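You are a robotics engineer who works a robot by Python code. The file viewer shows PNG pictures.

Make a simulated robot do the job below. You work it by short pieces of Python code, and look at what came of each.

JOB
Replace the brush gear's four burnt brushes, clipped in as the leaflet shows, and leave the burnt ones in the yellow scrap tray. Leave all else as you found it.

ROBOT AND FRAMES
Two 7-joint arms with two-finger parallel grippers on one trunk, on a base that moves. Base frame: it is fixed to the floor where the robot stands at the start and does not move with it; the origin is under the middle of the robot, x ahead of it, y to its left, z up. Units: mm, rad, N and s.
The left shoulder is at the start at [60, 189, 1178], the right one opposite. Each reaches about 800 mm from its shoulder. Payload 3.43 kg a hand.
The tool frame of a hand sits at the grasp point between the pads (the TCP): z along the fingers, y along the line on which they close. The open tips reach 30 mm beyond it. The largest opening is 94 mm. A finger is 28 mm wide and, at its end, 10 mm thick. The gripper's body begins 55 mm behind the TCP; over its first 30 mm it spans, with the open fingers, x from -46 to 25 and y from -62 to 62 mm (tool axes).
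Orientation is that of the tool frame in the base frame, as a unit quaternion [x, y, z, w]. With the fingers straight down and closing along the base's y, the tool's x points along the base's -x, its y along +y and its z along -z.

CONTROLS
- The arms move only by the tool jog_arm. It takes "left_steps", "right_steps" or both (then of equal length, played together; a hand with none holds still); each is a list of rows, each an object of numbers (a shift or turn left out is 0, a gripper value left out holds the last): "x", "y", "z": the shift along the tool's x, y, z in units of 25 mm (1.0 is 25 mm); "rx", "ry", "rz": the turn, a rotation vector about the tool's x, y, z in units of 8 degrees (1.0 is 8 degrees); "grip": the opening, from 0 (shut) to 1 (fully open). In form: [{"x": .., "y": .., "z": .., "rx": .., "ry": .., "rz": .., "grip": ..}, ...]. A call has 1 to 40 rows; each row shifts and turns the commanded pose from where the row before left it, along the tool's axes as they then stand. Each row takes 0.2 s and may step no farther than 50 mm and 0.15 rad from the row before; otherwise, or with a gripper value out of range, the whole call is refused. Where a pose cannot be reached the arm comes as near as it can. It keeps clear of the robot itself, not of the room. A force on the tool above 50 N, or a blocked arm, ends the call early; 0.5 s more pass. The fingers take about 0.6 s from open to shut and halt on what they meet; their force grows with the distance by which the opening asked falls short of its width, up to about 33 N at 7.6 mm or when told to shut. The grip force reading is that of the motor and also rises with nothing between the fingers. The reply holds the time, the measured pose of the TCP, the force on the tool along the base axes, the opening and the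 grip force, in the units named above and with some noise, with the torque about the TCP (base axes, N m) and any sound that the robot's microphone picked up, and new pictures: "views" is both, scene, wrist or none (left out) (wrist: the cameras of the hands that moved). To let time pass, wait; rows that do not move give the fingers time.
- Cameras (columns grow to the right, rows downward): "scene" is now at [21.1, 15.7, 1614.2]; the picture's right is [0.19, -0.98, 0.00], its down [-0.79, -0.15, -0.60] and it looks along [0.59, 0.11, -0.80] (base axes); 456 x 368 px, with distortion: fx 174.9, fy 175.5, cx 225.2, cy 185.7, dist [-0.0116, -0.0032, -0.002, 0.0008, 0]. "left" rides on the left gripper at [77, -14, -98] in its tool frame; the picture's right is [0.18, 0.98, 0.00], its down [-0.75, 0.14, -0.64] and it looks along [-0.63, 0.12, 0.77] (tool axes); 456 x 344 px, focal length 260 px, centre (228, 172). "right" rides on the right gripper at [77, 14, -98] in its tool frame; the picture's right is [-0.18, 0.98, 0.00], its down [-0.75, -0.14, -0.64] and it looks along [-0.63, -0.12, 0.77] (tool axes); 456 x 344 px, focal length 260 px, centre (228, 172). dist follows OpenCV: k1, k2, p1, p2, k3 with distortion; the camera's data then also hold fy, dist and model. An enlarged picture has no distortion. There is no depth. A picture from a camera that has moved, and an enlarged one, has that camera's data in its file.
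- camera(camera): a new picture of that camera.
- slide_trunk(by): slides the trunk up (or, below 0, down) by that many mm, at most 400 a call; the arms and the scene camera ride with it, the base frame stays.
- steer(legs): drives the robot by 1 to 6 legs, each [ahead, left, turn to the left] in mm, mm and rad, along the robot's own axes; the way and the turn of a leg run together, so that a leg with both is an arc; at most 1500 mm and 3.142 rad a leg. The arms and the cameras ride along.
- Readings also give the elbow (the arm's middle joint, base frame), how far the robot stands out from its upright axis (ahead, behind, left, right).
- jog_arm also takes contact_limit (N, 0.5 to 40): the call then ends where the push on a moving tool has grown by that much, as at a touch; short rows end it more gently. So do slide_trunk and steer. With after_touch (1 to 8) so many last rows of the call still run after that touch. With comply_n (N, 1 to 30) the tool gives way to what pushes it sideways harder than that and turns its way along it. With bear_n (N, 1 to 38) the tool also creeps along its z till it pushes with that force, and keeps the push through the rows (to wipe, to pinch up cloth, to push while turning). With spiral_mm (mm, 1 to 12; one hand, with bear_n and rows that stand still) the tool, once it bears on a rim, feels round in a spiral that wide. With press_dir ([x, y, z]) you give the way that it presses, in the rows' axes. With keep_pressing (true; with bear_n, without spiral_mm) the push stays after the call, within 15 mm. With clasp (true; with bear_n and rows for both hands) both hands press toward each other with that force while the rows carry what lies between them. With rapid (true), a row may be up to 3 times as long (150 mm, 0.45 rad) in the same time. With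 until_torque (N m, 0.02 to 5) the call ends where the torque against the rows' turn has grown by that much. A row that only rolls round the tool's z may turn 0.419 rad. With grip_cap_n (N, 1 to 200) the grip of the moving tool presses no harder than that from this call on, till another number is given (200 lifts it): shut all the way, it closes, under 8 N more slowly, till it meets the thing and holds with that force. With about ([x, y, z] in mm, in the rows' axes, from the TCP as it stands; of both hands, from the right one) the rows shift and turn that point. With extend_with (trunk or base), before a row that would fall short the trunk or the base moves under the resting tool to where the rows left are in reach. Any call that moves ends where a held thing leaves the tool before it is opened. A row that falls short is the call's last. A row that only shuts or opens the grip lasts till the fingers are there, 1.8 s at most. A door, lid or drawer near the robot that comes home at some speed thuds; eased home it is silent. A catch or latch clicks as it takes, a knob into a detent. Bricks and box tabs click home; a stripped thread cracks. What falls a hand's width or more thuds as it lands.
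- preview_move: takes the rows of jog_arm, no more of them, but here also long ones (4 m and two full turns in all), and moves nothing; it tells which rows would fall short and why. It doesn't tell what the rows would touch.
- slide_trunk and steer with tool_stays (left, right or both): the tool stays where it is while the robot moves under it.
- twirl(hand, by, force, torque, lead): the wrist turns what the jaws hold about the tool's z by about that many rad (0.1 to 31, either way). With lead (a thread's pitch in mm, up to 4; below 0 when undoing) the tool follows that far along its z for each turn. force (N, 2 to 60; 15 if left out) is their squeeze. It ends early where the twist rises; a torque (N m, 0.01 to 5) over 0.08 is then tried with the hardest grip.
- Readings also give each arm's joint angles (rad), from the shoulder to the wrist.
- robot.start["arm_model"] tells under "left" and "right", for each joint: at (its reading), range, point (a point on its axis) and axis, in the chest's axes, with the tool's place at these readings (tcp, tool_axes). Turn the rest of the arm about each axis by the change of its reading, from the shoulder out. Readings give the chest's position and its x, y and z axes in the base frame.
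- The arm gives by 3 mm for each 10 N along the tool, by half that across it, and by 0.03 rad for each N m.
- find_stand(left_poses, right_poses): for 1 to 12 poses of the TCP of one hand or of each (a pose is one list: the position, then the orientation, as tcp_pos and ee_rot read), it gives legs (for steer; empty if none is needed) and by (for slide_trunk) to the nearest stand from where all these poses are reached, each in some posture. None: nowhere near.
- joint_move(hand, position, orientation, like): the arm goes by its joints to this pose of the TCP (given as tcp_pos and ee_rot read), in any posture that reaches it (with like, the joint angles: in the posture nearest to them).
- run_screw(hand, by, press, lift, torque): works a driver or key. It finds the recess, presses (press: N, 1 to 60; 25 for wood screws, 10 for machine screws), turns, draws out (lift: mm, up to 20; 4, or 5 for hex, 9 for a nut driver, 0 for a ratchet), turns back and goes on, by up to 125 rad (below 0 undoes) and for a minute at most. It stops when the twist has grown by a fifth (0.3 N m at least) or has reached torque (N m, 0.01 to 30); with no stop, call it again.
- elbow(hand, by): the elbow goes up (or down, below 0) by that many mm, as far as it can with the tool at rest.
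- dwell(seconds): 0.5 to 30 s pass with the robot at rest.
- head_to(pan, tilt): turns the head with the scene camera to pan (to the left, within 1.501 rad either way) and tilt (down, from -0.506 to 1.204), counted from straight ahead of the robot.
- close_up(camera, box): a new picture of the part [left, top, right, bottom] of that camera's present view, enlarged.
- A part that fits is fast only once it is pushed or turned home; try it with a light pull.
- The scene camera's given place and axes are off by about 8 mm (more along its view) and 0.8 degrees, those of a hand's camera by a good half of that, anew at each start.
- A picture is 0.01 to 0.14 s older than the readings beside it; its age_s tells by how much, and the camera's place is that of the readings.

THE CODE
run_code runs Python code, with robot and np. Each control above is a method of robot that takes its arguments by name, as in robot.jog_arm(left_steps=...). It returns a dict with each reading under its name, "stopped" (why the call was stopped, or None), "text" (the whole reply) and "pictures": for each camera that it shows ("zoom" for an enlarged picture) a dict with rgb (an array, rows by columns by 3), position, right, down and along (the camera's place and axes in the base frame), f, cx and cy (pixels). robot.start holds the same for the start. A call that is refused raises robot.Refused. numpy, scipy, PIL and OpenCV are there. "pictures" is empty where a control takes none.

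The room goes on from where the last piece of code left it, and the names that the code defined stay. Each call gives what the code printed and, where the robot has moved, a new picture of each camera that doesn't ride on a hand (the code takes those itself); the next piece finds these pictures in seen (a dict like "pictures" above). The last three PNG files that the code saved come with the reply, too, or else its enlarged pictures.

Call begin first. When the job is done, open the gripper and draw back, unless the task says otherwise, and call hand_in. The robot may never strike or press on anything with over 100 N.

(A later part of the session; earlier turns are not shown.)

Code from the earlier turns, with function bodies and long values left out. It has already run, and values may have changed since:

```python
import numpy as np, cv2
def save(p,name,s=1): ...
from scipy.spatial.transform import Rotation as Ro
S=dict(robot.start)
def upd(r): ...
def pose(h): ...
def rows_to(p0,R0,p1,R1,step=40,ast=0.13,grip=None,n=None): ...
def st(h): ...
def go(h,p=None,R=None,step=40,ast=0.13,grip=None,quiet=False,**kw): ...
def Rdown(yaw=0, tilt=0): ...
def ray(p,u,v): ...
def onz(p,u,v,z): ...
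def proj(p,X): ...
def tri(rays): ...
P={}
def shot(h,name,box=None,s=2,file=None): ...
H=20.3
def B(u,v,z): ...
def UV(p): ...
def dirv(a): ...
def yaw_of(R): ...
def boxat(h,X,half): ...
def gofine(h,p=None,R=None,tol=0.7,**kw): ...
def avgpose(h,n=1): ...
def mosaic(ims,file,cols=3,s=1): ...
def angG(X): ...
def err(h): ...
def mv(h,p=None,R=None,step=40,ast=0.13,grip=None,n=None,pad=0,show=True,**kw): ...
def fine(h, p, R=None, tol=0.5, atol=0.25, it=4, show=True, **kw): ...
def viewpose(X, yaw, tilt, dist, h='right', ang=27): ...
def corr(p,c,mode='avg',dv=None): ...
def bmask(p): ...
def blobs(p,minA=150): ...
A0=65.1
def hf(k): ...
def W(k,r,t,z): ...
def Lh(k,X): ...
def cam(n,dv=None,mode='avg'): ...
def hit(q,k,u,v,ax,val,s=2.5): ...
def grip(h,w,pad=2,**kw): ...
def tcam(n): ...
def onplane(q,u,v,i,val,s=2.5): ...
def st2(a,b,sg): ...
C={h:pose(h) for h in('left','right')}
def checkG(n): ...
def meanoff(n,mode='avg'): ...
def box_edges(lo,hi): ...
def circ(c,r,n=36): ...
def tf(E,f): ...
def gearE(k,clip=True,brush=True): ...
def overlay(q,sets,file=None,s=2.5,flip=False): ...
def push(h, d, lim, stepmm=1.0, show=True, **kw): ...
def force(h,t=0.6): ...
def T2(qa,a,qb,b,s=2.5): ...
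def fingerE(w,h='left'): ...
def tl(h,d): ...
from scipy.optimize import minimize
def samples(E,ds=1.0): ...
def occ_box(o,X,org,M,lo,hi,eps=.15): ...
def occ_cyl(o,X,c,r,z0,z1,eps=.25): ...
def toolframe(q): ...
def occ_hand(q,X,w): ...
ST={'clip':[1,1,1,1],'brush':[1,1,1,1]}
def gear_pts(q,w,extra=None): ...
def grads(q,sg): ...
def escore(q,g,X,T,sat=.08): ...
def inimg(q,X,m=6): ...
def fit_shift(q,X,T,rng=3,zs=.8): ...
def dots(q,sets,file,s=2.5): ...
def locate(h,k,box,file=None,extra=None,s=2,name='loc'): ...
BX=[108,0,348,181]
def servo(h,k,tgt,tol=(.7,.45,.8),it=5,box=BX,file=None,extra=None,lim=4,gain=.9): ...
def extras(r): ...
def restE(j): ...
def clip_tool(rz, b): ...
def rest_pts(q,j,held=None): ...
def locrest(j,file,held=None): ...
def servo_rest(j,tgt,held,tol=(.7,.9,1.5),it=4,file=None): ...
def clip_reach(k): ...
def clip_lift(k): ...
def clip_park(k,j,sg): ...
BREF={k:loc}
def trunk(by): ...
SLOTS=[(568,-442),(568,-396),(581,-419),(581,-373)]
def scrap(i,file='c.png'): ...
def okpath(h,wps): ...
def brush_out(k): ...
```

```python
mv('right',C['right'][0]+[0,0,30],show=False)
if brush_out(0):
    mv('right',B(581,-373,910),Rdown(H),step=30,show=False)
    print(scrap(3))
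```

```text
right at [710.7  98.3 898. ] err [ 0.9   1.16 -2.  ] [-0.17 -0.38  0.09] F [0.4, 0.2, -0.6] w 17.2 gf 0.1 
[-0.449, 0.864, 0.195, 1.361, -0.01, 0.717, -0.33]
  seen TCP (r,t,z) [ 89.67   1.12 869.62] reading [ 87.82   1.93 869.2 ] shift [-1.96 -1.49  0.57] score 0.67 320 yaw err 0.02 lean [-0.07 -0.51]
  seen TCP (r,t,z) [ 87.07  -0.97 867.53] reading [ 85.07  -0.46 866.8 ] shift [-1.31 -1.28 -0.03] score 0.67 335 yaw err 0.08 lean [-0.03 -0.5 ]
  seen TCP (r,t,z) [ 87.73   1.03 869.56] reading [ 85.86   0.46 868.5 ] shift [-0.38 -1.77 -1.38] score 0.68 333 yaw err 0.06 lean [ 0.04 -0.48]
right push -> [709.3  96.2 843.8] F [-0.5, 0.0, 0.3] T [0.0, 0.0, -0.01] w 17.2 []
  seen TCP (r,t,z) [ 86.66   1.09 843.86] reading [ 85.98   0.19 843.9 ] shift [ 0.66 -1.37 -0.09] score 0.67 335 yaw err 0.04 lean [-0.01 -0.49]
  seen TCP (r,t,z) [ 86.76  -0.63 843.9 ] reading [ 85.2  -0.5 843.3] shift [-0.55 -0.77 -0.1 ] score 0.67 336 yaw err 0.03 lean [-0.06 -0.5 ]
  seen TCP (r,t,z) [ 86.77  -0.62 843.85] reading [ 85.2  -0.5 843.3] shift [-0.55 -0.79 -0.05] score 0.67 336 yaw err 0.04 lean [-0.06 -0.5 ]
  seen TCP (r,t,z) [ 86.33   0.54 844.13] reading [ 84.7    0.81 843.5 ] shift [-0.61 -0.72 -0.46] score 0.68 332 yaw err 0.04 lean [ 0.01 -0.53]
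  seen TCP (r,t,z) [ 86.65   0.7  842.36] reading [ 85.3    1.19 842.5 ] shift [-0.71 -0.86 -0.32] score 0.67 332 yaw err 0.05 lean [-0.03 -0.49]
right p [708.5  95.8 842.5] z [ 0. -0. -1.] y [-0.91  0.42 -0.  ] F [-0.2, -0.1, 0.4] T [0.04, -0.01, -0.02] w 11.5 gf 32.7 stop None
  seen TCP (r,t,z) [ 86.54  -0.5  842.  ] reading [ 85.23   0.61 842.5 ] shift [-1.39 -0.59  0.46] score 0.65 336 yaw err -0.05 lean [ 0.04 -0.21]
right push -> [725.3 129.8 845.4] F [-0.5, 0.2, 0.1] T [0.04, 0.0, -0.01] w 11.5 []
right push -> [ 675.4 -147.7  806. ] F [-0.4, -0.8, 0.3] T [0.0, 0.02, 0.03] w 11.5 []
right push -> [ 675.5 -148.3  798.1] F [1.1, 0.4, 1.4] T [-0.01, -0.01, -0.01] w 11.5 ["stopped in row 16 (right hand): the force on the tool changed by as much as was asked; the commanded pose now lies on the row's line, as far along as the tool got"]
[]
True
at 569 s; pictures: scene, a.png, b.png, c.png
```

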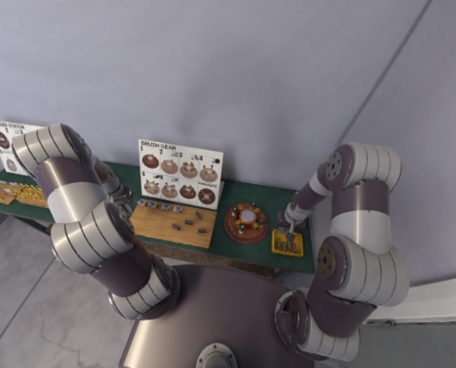

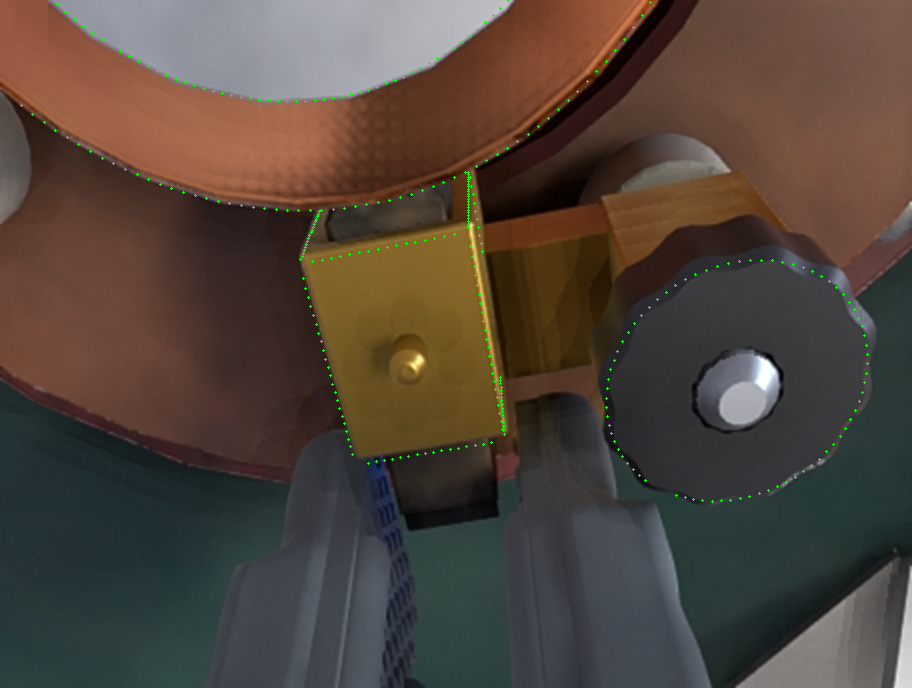

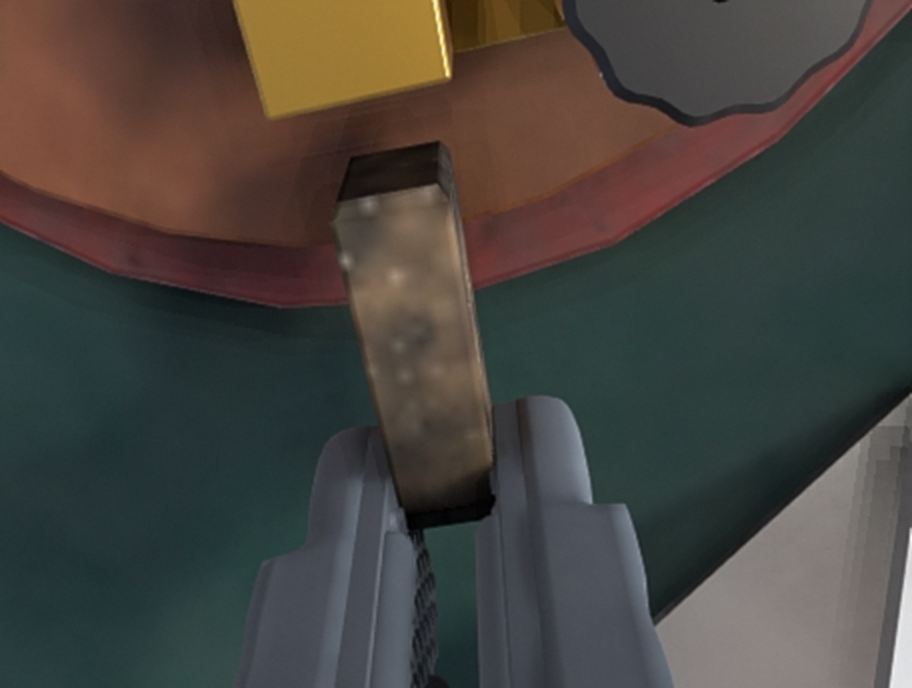

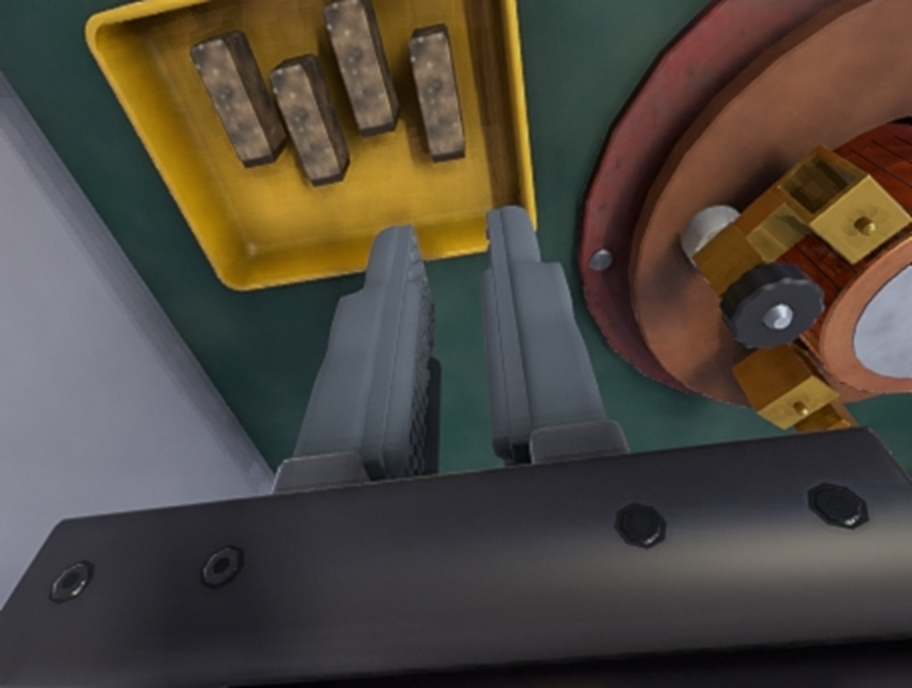

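```python
shot('right','mouth',box=[378,64,456,123],file='b.png')
LB=41.5
def brushE():
    # own axes: x from the red end toward the nose, y across, z up from the middle
    E=box_edges((2.5,-6,-10),(LB-2.5,6,10)); E=[e for e in E if not(e[0][0]==e[1][0]==LB-2.5)]
    E+=[e for e in box_edges((0,-5.7,-9.7),(2.5,5.7,9.7)) if e[0][0]==e[1][0]==0]
    E+=[e for e in box_edges((0,-5,-9),(LB,5,9)) if e[0][0]==e[1][0]==LB]
    return E
BS,BT=samples(brushE(),.7)
def brush_vis(q,org,M,w):
    X=org+BS@M.T; o=q['position']
    m=occ_box(o,X,org,M,(2.5,-6,-10),(LB-2.5,6,10),eps=.05)|occ_box(o,X,org,M,(0,-5.7,-9.7),(LB,5.,9.),eps=.05)|occ_hand(q,X,w)
    return ~m&inimg(q,X)
def fit_lying(q,red,yaw,w,rng=3):
    # red: xy of the red end, yaw: heading from the nose to the red end
    def pz(x): return np.array([red[0]+x[0],red[1]+x[1],778.3+x[3]]),Ro.from_euler('z',yaw+180+x[2],degrees=True).as_matrix()
    x=np.zeros(4); v=brush_vis(q,*pz(x),w); Xs,Ts=BS[v],BT[v]
    def sc(x,g): o,M=pz(x); return escore(q,g,o+Xs@M.T,Ts@M.T,sat=.12)
    g=grads(q,2.5)
    best=max((sc([a,b,c,0],g),a,b,c) for a in np.arange(-rng,rng+.1,.75) for b in np.arange(-rng,rng+.1,.75) for c in(-4,-2,0,2,4))
    x=np.array([*best[1:],0.]); g=grads(q,1.3)
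    s=minimize(lambda x:-sc(x,g)+.004*(x[3]/.8)**2,x,method='Nelder-Mead',options=dict(initial_simplex=x+np.r_[np.zeros((1,4)),np.eye(4)*.5],xatol=.02,fatol=1e-4))
    o,M=pz(s.x); return o,yaw+s.x[2],o+Xs@M.T,-s.fun
NB={'A':(B(551.5,-34.2,0),-57.8),'B':(B(610.5,9.2,0),-110.3),'C':(B(549.8,133.3,0),90.3),'D':(B(579,38,0),-70)}
def see_brush(h,nm,file=None,box=(128,0,328,151)):
    shot(h,'loc',box=box); q=cam('loc'); o,y,X,sc=fit_lying(q,*NB[nm],S[h+'_grip_width'])
    if file: dots(q,[(X,(0,255,0))],file,2)
    NB[nm]=(o,y); org,M=toolframe(q); t=(o-org)@M
    dy=(y-yaw_of(Ro.from_matrix(M))+180)%360-180
    print('  red end in tool',t,'dyaw %.2f'%dy,'score %.2f'%sc,'z %.2f'%o[2]); return t,dy
def hover_brush(nm,z=826):
    o,y=NB[nm]; p=np.array([o[0],o[1],0])+3.5*dirv(y)
    if not okpath('right',[(p+[0,0,900],Rdown(y)),(p+[0,0,802],Rdown(y))]): return False
    mv('right',p+[0,0,900],Rdown(y),step=30,show=False); mv('right',p+[0,0,z],step=20,pad=3); print(S['right_joint angles']); return True
grip('right',22)
mv('right',C['right'][0]+[0,0,30],show=False)
if hover_brush('A'): see_brush('right','A','a.png')
```

```text
right at [532.3 156.5 826. ] err [1.32 0.2  0.  ] [-0.16 -0.04 -0.1 ] F [-0.3, 0.1, -0.7] w 22.6 gf 0.0 
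[-0.841, 0.852, 0.377, 1.454, 0.002, 0.461, 2.203]
  red end in tool [ 3.25  0.33 48.8 ] dyaw 0.70 score 0.41 z 778.09
at 575 s; pictures: scene, b.png, a.png
```

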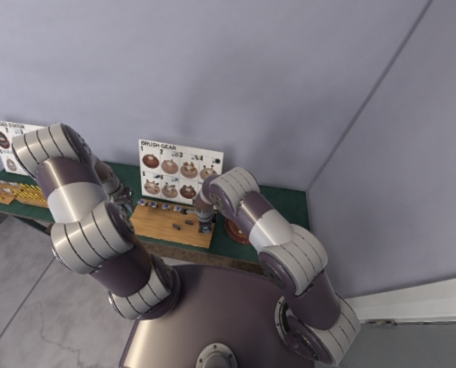

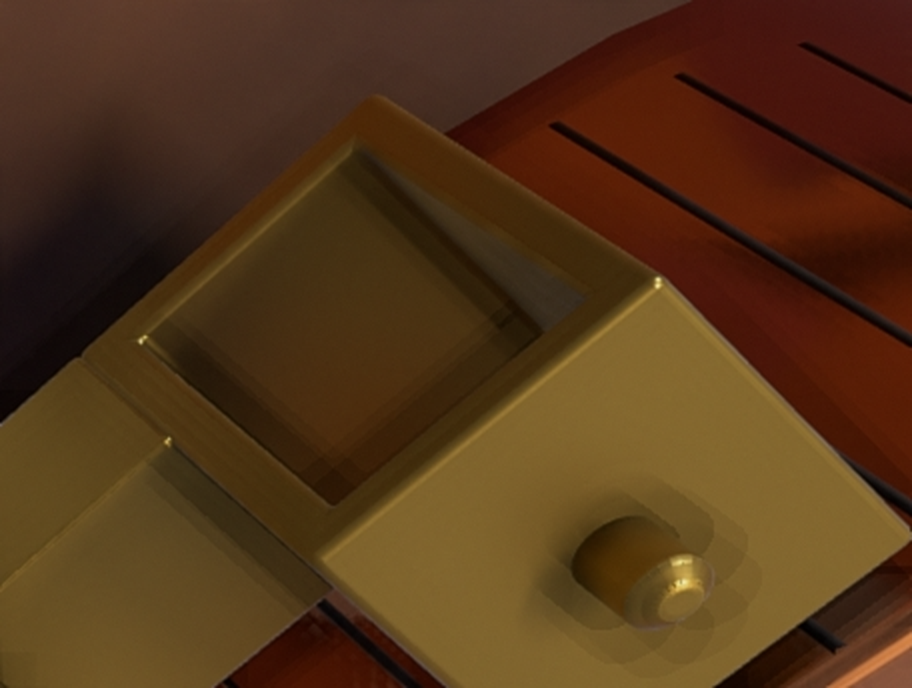

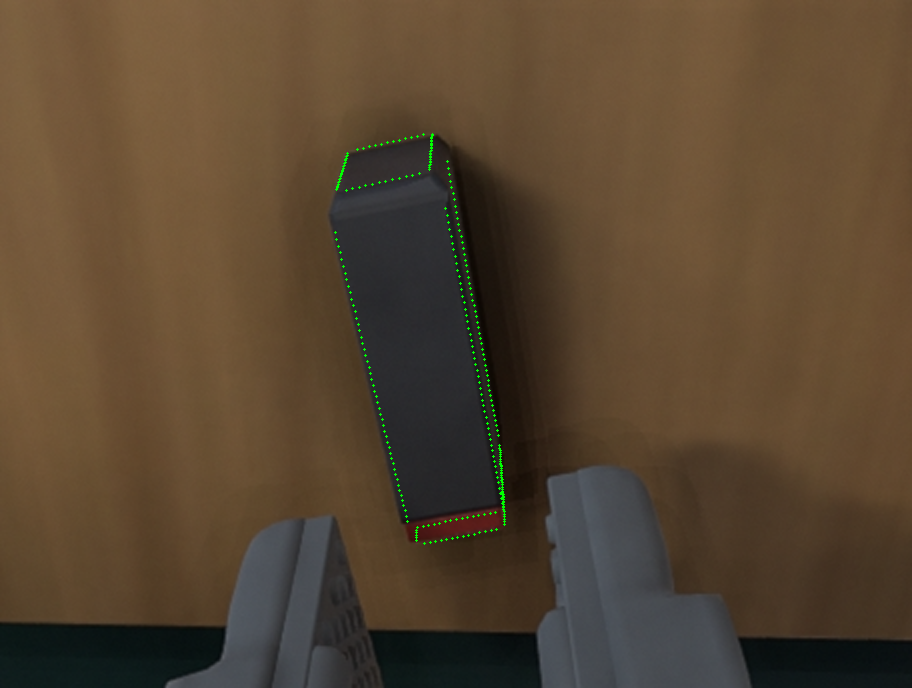

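```python
qm=cam('mouth')
for u,v in[(374,94),(83,357),(320,560),(660,280),(358,145),(145,340),(333,503),(588,298)]: print(hit(qm,2,u,v,'r',68,s=2))
def pick_brush(nm,h='right'):
    t,dy=see_brush(h,nm)
    y=yaw_of(C[h][1])+dy
    mv(h,C[h][0]+tl(h,[t[0]-3.5,t[1],0]),Rdown(y),show=False,pad=1)
    r=push(h,[0,0,-(t[2]-26)],4,stepmm=1.5); upd(robot.dwell(seconds=.5))
    if r['stopped']: return False
    for i in range(3):
        t,dy=see_brush(h,nm,'a.png',box=(128,40,328,191)); e=t-[3.5,0,24.5]
        if (np.abs(e)<[.8,.7,.8]).all() or i==2: break
        push(h,tl(h,e*.9),4,show=False); upd(robot.dwell(seconds=.5))
    grip(h,0,pad=3); st(h)
    t,dy=see_brush(h,nm,box=(128,40,328,191))
    push(h,[0,0,10],6,stepmm=1.5,show=False); mv(h,C[h][0]+[0,0,95],step=20,show=False); return True
def inhand(h='right',file=None,x0=(3.5,0,24.5),box=(138,35,318,171)):
    shot(h,'ih',box=box); q=tcam('ih'); w=S[h+'_grip_width']
    F=np.diag([1,-1,-1.])
    def pz(x): return np.array(x0)+x[:3],Ro.from_euler('zy',x[3:5],degrees=True).as_matrix()@F
    v=brush_vis(q,*pz(np.zeros(5)),w); Xs,Ts=BS[v],BT[v]
    def sc(x,g): o,M=pz(x); return escore(q,g,o+Xs@M.T,Ts@M.T,sat=.12)
    g=grads(q,2.5)
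    best=max((sc(np.array([a,b,0,c,0]),g),a,b,c) for a in np.arange(-2,2.1,.5) for b in(-.5,0,.5) for c in(-2,-1,0,1,2))
    x=np.array([best[1],best[2],0,best[3],0.]); g=grads(q,1.3)
    s=minimize(lambda x:-sc(x,g)+.004*(x[2]/.8)**2+.004*(x[4]/.7)**2,x,method='Nelder-Mead',options=dict(initial_simplex=x+np.r_[np.zeros((1,5)),np.eye(5)*.4],xatol=.02,fatol=1e-4))
    o,M=pz(s.x)
    if file: dots(q,[(o+Xs@M.T,(0,255,0))],file,2)
    print('  in hand: red end',o,'yaw,pitch',s.x[3:],'nose',o+M@[LB,0,0],'score %.2f'%-s.fun); return o,M
if pick_brush('A'): IH=inhand(file='b.png')
```

```text
[ 68.   -10.34 811.07]
[ 68.     7.24 811.3 ]
[ 68.     6.93 836.25]
[ 68.   -10.34 836.07]
[ 68.    -8.09 813.43]
[ 68.     4.72 813.85]
[ 68.     4.76 833.64]
[ 68.    -8.2  833.89]
  red end in tool [ 3.24  0.33 48.82] dyaw 0.71 score 0.41 z 778.08
right push -> [531.  156.9 802.8] F [1.0, -0.1, 0.2] T [0.07, -0.01, 0.02] w 22.6 []
  red end in tool [ 2.17  1.2  24.93] dyaw 0.47 score 0.44 z 777.97
  red end in tool [ 3.52 -0.09 24.85] dyaw 0.38 score 0.48 z 777.94
right p [532.3 157.1 802.5] z [ 0. -0. -1.] y [0.84 0.54 0.  ] F [0.1, -0.7, -0.4] T [0.0, -0.01, -0.01] w 11.5 gf 32.6 stop None
  red end in tool [ 4.14  0.02 22.31] dyaw -0.46 score 0.44 z 779.87
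  in hand: red end [ 4.29  0.57 24.19] yaw,pitch [-0.04  0.53] nose [45.78  0.54 23.8 ] score 0.41
at 586 s; pictures: scene, a.png, b.png
```

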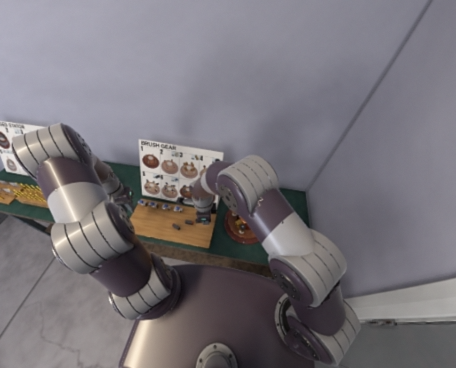

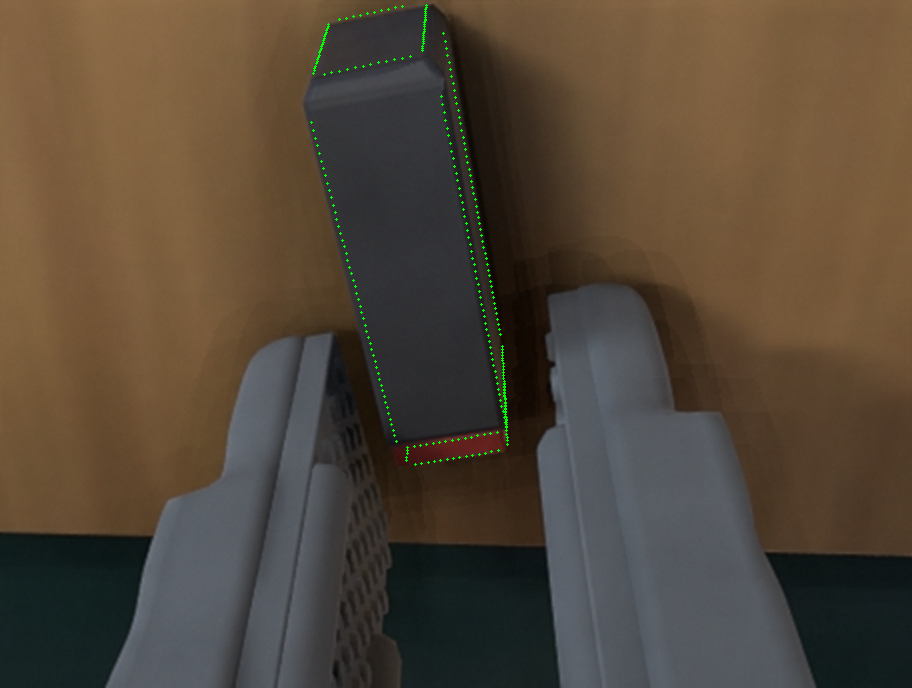

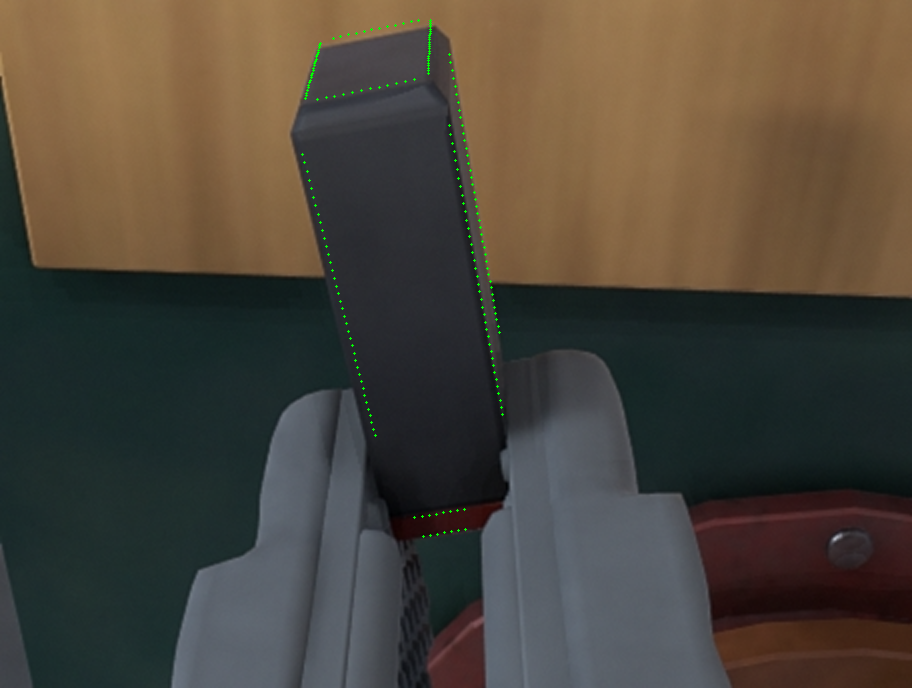

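```python
def held_boxes():
    q=cam('loc'); org,M=toolframe(q); return [(org,M,((3,-6,14.5),(46,6,34.5)))]
def locate2(k,file=None,box=(128,0,368,181),nose=(45.3,.2,24.6)):
    shot('right','loc',box=box); q=cam('loc'); X,T=gear_pts(q,S['right_grip_width'],held_boxes())
    d,sc,Xf=fit_shift(q,X,T,zs=.35); org,M=toolframe(q)
    if file: dots(q,[(Xf,(0,255,0)),(np.array([org+M@(np.array(nose)+[-2.5,a,-10]) for a in(-6,6)]),(255,255,0))],file,2.5)
    n=Lh(k,org+M@np.array(nose)-d); t=Lh(k,org-d)
    print('  nose (r,t,z)',n,'TCP',t,'shift',d@hf(k),'score %.2f'%sc,len(Xf),'yaw err %.2f'%((yaw_of(Ro.from_matrix(M))-A0-90*k+180)%360-180),'lean',np.degrees((M[:,2]@hf(k))[:2]))
    return n
def align_nose(k,tgt,tol=(1.2,.45,.6),it=5,file=None,**kw):
    for i in range(it):
        n=locate2(k,file,**kw); e=np.array(tgt)-n
        if (np.abs(e)<tol).all() or i==it-1: break
        e[np.abs(e)<np.array(tol)*.6]=0
        r=push('right',hf(k)@e*.75,3,show=False)
        if r['stopped']: print('touch!'); break
        upd(robot.dwell(seconds=.5))
    return n
def to_holder(k):
    R=Rdown(A0+90*k)
    if not okpath('right',[(W(k,119,0,910),R),(W(k,119,0,843),R)]): return False
    mv('right',W(k,119,0,910),R,step=30,show=False); mv('right',W(k,119,0,865),step=15,pad=2)
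    e=W(k,119,0,865)-pose('right')[0]; push('right',e,4,show=False)
    r=push('right',[0,0,-21],3); upd(robot.dwell(seconds=.5)); return not r['stopped']
k=3
if to_holder(k): n=align_nose(k,(72,0,819.2),file='a.png')
```

```text
right at [780.1 -30.8 865. ] err [-1.01  1.07  0.  ] [-0.41 -0.26 -0.06] F [0.4, -0.6, 0.2] w 11.5 gf 33.1 
right push -> [782.2 -33.7 845.1] F [0.0, -0.3, -0.2] T [-0.01, -0.03, -0.04] w 11.5 []
  nose (r,t,z) [ 77.81  -0.69 820.39] TCP [122.93  -0.79 845.31] shift [-1.71  0.34  0.19] score 0.67 87 yaw err -0.00 lean [ 0.42 -0.25]
  nose (r,t,z) [ 73.05   0.64 820.23] TCP [118.16   0.55 845.16] shift [-1.44  0.65  0.61] score 0.63 104 yaw err 0.00 lean [ 0.43 -0.26]
  nose (r,t,z) [ 72.47  -0.13 817.63] TCP [117.58  -0.24 842.56] shift [-1.72  0.36  0.07] score 0.61 108 yaw err -0.04 lean [ 0.43 -0.27]
  nose (r,t,z) [ 72.23   0.09 819.17] TCP [117.34  -0.05 844.1 ] shift [-2.03  0.58  0.66] score 0.61 110 yaw err -0.04 lean [ 0.43 -0.23]
at 600 s; pictures: scene, a.png
```

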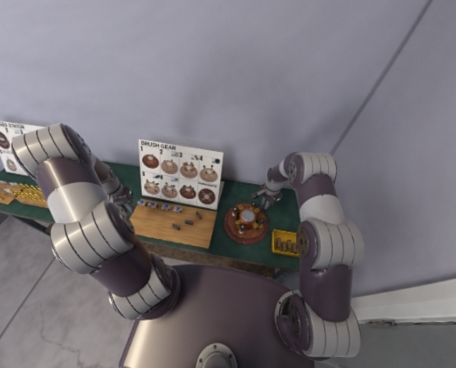

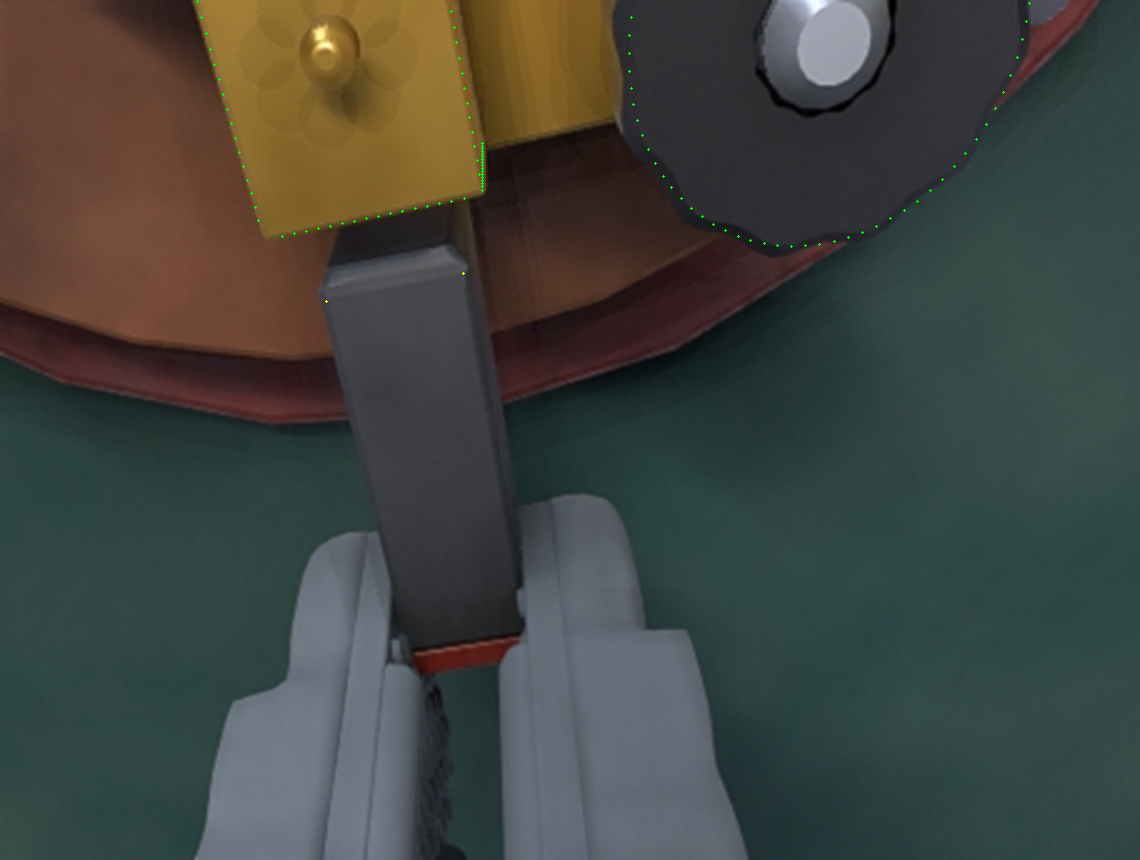

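```python
for i,dd in enumerate([4,4,5]):
    r=push('right',hf(k)@[-dd,0,0],4,stepmm=.5); F=force('right'); print('    F(r,t,z)',F@hf(k))
    n=locate2(k,'a.png')
    if r['stopped']: break
```

```text
right push -> [773.7 -28.1 843.9] F [-0.3, -0.3, -1.2] T [-0.02, -0.03, 0.01] w 11.5 []
    F(r,t,z) [ 0.07 -0.63 -1.2 ]
  nose (r,t,z) [ 67.43   0.38 818.79] TCP [112.69   0.16 843.44] shift [-1.78  0.51  0.6 ] score 0.57 132 yaw err -0.04 lean [ 0.07 -0.03]
right push -> [772.4 -28.3 842.7] F [-0.3, -1.2, -1.3] T [-0.01, -0.07, 0.03] w 11.5 ["stopped in row 5 (right hand): the force on the tool changed by as much as was asked; the commanded pose now lies on the row's line, as far along as the tool got"]
    F(r,t,z) [ 0.42 -0.91 -2.4 ]
  nose (r,t,z) [ 67.21   0.34 818.7 ] TCP [112.44   0.17 843.42] shift [-1.18 -0.22  0.62] score 0.59 129 yaw err 0.02 lean [ 0.16 -0.01]
at 604 s; pictures: scene, a.png
```

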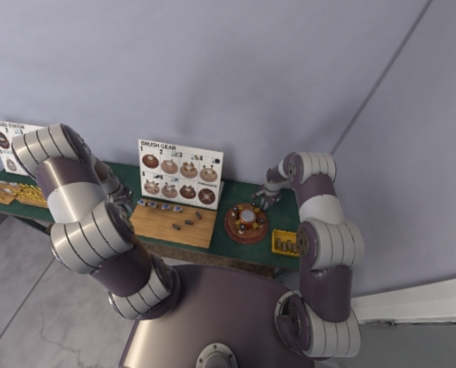

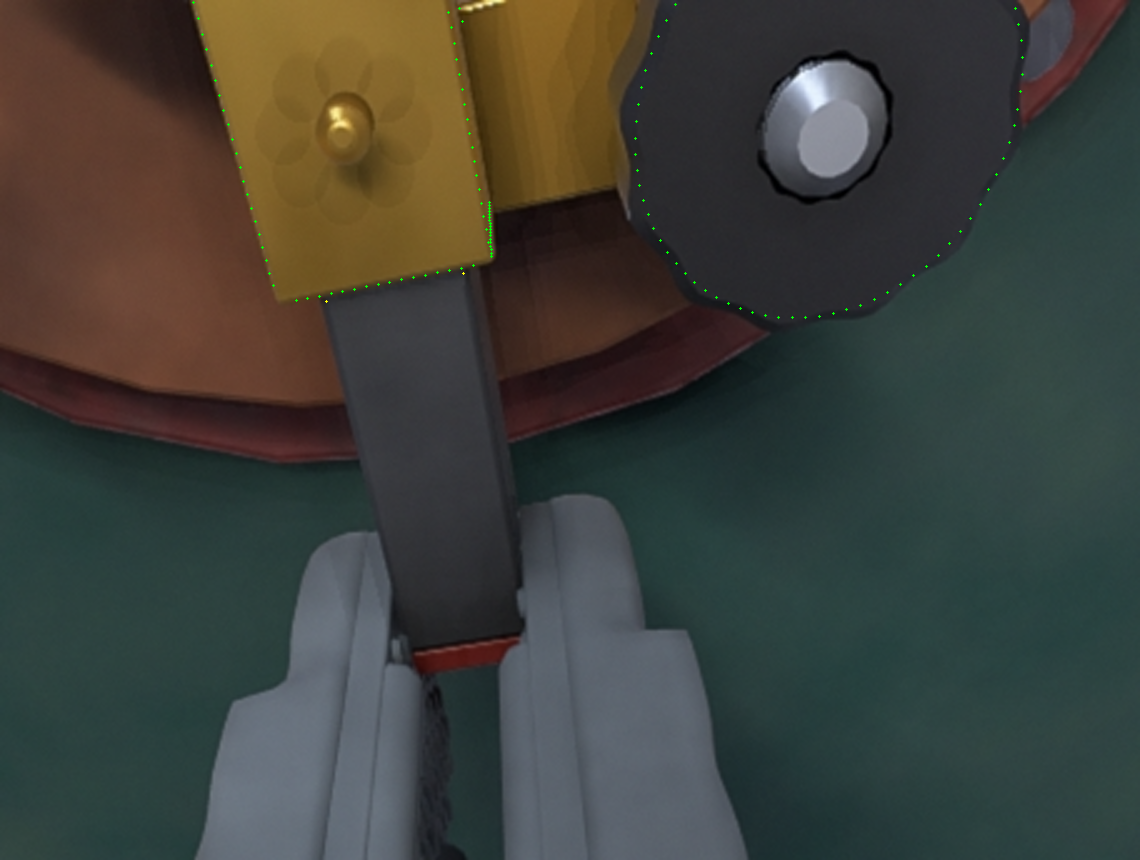

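```python
def feed(k,rstop=42,nmax=25,lim=5):
    F=force('right')@hf(k); stall=0; n=locate2(k)
    for i in range(nmax):
        c=np.array([0,.25*F[1] if abs(F[1])>1 else 0,.33*F[2] if abs(F[2])>1 else 0]); c=np.clip(c,-1,1)
        if np.abs(c).max()>.5: push('right',hf(k)@c,10,show=False)
        else: pass
        dd=2 if n[0]>62 else 4
        dd=min(dd,n[0]-rstop)
        r=push('right',hf(k)@(np.array([-dd,0,0])+(c if np.abs(c).max()<=.5 else 0)),lim,stepmm=.5,show=False); F=force('right')@hf(k)
        n0=n; n=locate2(k); print('      F',F,'stopped' if r['stopped'] else '',[e for e in extras(r) if 'heard' in e])
        stall=stall+1 if n0[0]-n[0]<.4 else 0
        if n[0]<rstop+1 or stall>=3: break
    return n
n=feed(k,rstop=45); locate2(k,'a.png');
```

```text
nose (r,t,z) [ 67.27   0.63 818.79] TCP [112.47   0.44 843.57] shift [-1.26 -0.46  0.59] score 0.59 129 yaw err 0.01 lean [0.23 0.01]
  nose (r,t,z) [ 65.62   0.08 818.48] TCP [110.87  -0.21 843.16] shift [-1.59  0.3   0.66] score 0.56 140 yaw err -0.12 lean [0.11 0.  ]
      F [ 1.43  0.   -1.6 ]  []
  nose (r,t,z) [ 63.21   0.16 818.1 ] TCP [108.51   0.2  842.7 ] shift [-2.38  1.1   0.31] score 0.44 205 yaw err 0.23 lean [ 0.01 -0.13]
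      F [ 0.92 -2.22  0.1 ] stopped []
  nose (r,t,z) [ 62.04  -0.35 818.14] TCP [107.28  -0.48 842.85] shift [-3.24 -0.14 -0.04] score 0.53 228 yaw err 0.02 lean [ 0.14 -0.11]
      F [-0.72 -0.11 -0.8 ]  []
  nose (r,t,z) [ 59.77  -0.21 817.97] TCP [104.97  -0.31 842.75] shift [-2.83  0.83  0.42] score 0.54 267 yaw err 0.07 lean [ 0.24 -0.08]
      F [ 0.25 -0.54 -3.  ]  []
  nose (r,t,z) [ 55.    -0.44 817.3 ] TCP [100.32  -0.76 841.85] shift [-2.78  0.16  0.27] score 0.59 283 yaw err -0.16 lean [-0.05  0.01]
      F [1.38 1.3  1.6 ]  []
  nose (r,t,z) [ 51.53   0.08 817.61] TCP [ 96.8   -0.02 842.27] shift [-2.47  0.51  0.31] score 0.56 278 yaw err 0.08 lean [ 0.08 -0.08]
      F [ 0.16 -2.24 -0.1 ]  []
  nose (r,t,z) [ 45.    -0.37 818.03] TCP [ 90.27  -0.78 842.69] shift [-1.62  0.41  0.53] score 0.60 311 yaw err -0.23 lean [0.08 0.08]
      F [-0.52  2.07 -1.  ]  []
  nose (r,t,z) [ 45.01  -0.37 818.03] TCP [ 90.27  -0.79 842.69] shift [-1.62  0.41  0.52] score 0.60 311 yaw err -0.23 lean [0.08 0.08]
at 622 s; pictures: scene, a.png
```

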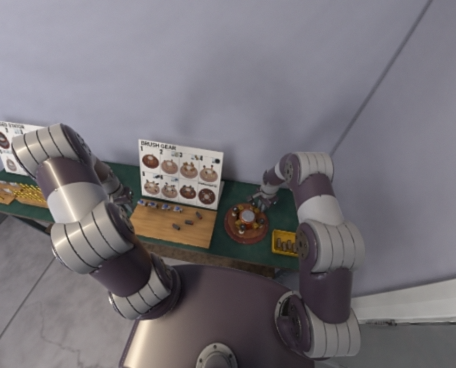

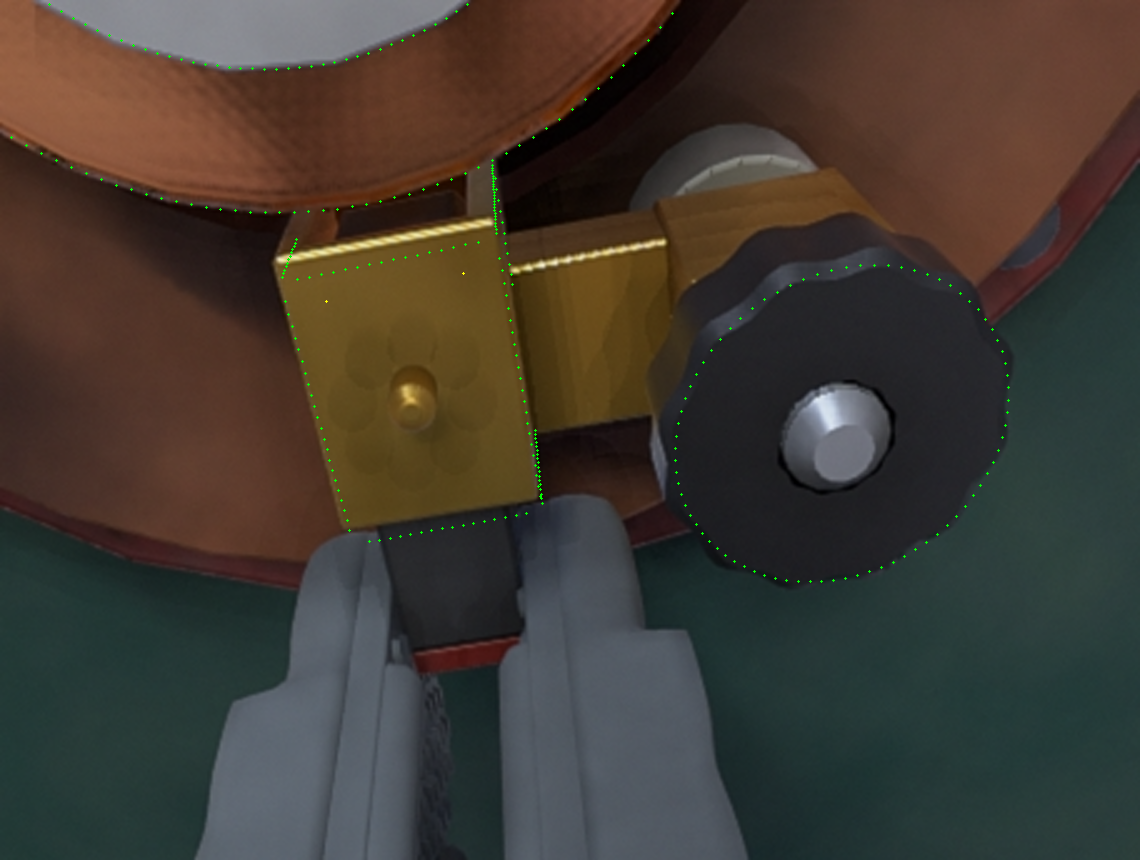

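```python
r=push('right',hf(k)@[-8,.3,0],6,stepmm=.4); F=force('right')@hf(k); print(F); n=locate2(k)
r=push('right',hf(k)@[-2.5,0,0],8,stepmm=.3); F=force('right')@hf(k); print(F); n=locate2(k,'a.png')
shot('right','seat3',box=BX)
mosaic([P['bseat3']['rgb'],P['seat3']['rgb']],'b.png',cols=2,s=1.5)
```

```text
right push -> [748.6 -17.6 843.1] F [3.6, -1.9, -0.9] T [0.0, 0.0, 0.02] w 11.5 ["stopped in row 18 (right hand): the force on the tool changed by as much as was asked; the commanded pose now lies on the row's line, as far along as the tool got"]
[ 3.4   0.04 -0.7 ]
  nose (r,t,z) [ 40.1   -0.28 817.79] TCP [ 85.35  -0.46 842.47] shift [-0.67  0.12  0.23] score 0.63 322 yaw err -0.04 lean [ 0.11 -0.11]
right push -> [748.5 -17.6 843.1] F [9.3, -5.8, 2.4] T [-0.05, -0.08, 0.09] w 11.5 []
[10.93 -1.21  0.8 ]
  nose (r,t,z) [ 39.88  -0.2  817.89] TCP [ 85.08  -0.46 842.66] shift [-0.57  0.38  0.54] score 0.63 324 yaw err -0.03 lean [0.23 0.08]
at 630 s; pictures: scene, a.png, b.png
```

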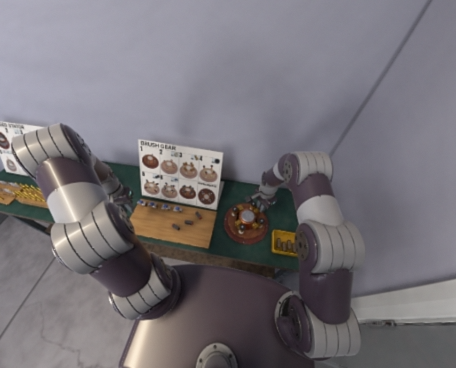

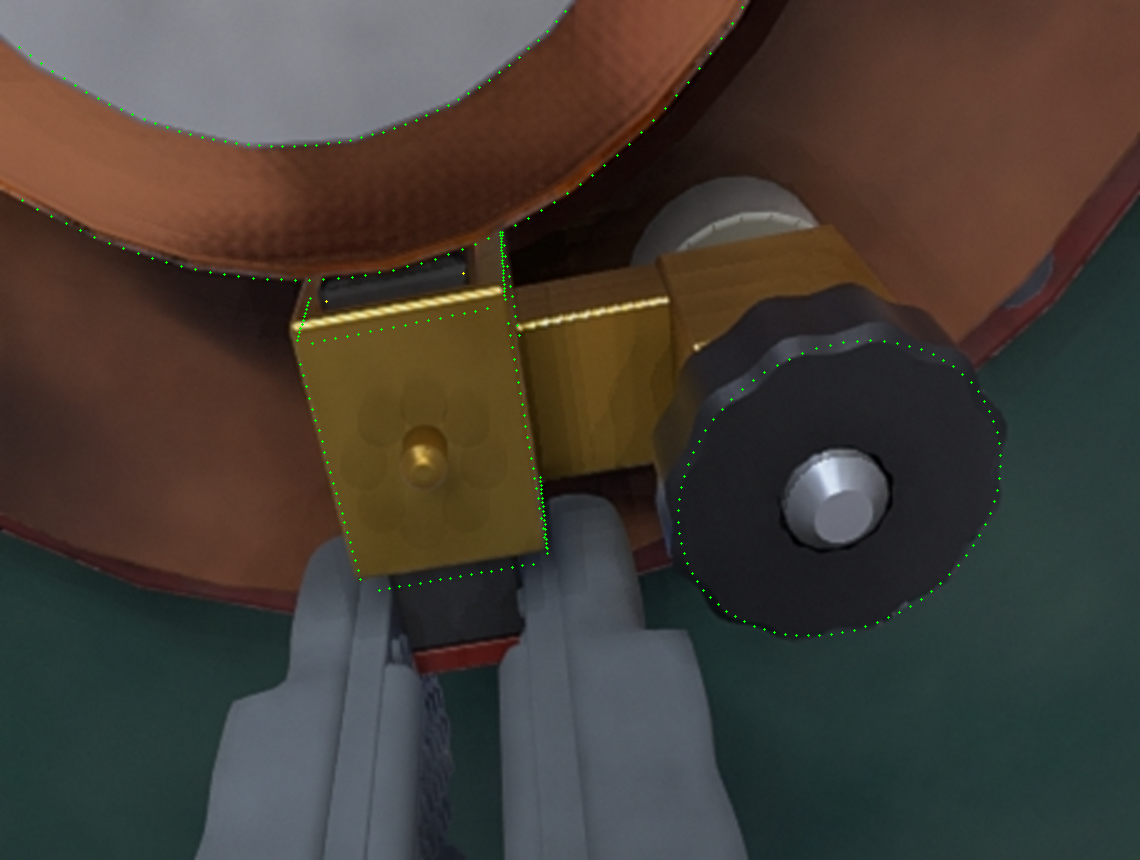

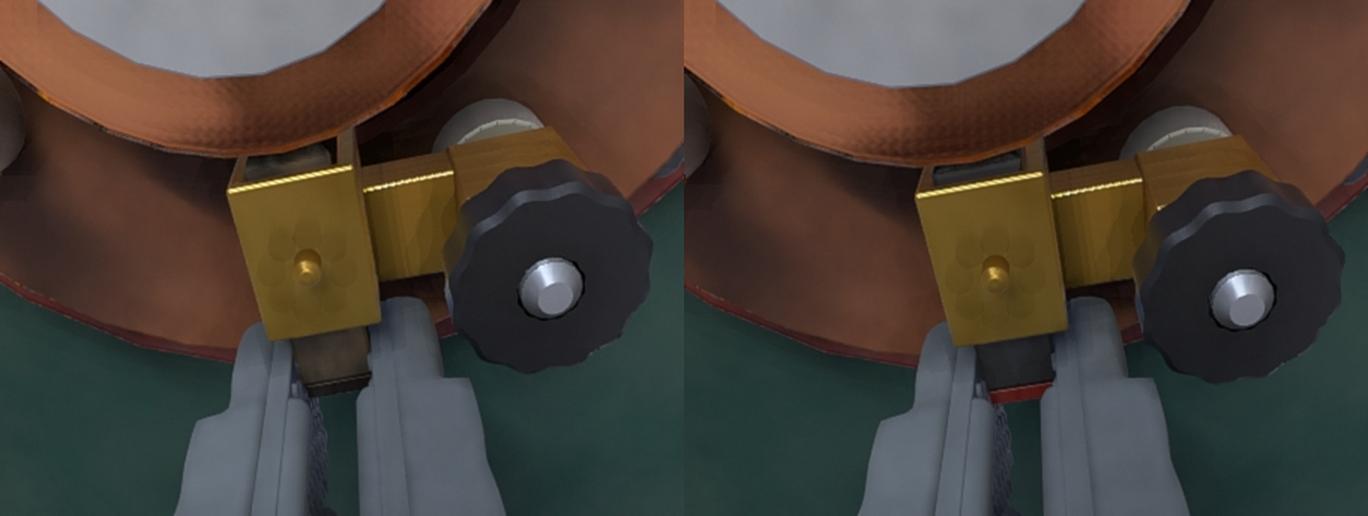

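```python
def release_brush(k,file='c.png'):
    F=force('right')@hf(k)
    if F[0]>4: push('right',hf(k)@[min(1.3,.12*F[0]),0,0],20,show=False)
    r=grip('right',18.5,pad=3); print(extras(r),S['right_contact_force'])
    ST['brush'][k]=1
    r=push('right',hf(k)@[1.5,0,25],4,stepmm=1.5)
    shot('right',f'done{k}',box=[148,20,328,156],file=file)
    if r['stopped']: return False
    mv('right',C['right'][0]+[0,0,42],show=False); grip('right',22); return True
if release_brush(3):
    mv('right',B(590,-60,910),Rdown(-50),step=30,show=False)
    if hover_brush('D'): see_brush('right','D','a.png')
```

```text
[] [-0.5, -2.7, 0.8]
right push -> [749.3 -17.4 867.8] F [0.6, 0.7, 0.8] T [-0.03, 0.02, -0.02] w 18.6 []
right at [532.1 234.3 825.4] err [ 1.05  1.07 -0.6 ] [-0.23 -0.12 -0.21] F [0.8, -0.1, -0.1] w 22.5 gf 0.2 
[-0.901, 1.07, 0.267, 1.096, -0.002, 0.71, 2.477]
  red end in tool [ 3.95 -1.71 45.84] dyaw 0.63 score 0.47 z 779.25
at 643 s; pictures: scene, c.png, a.png
```

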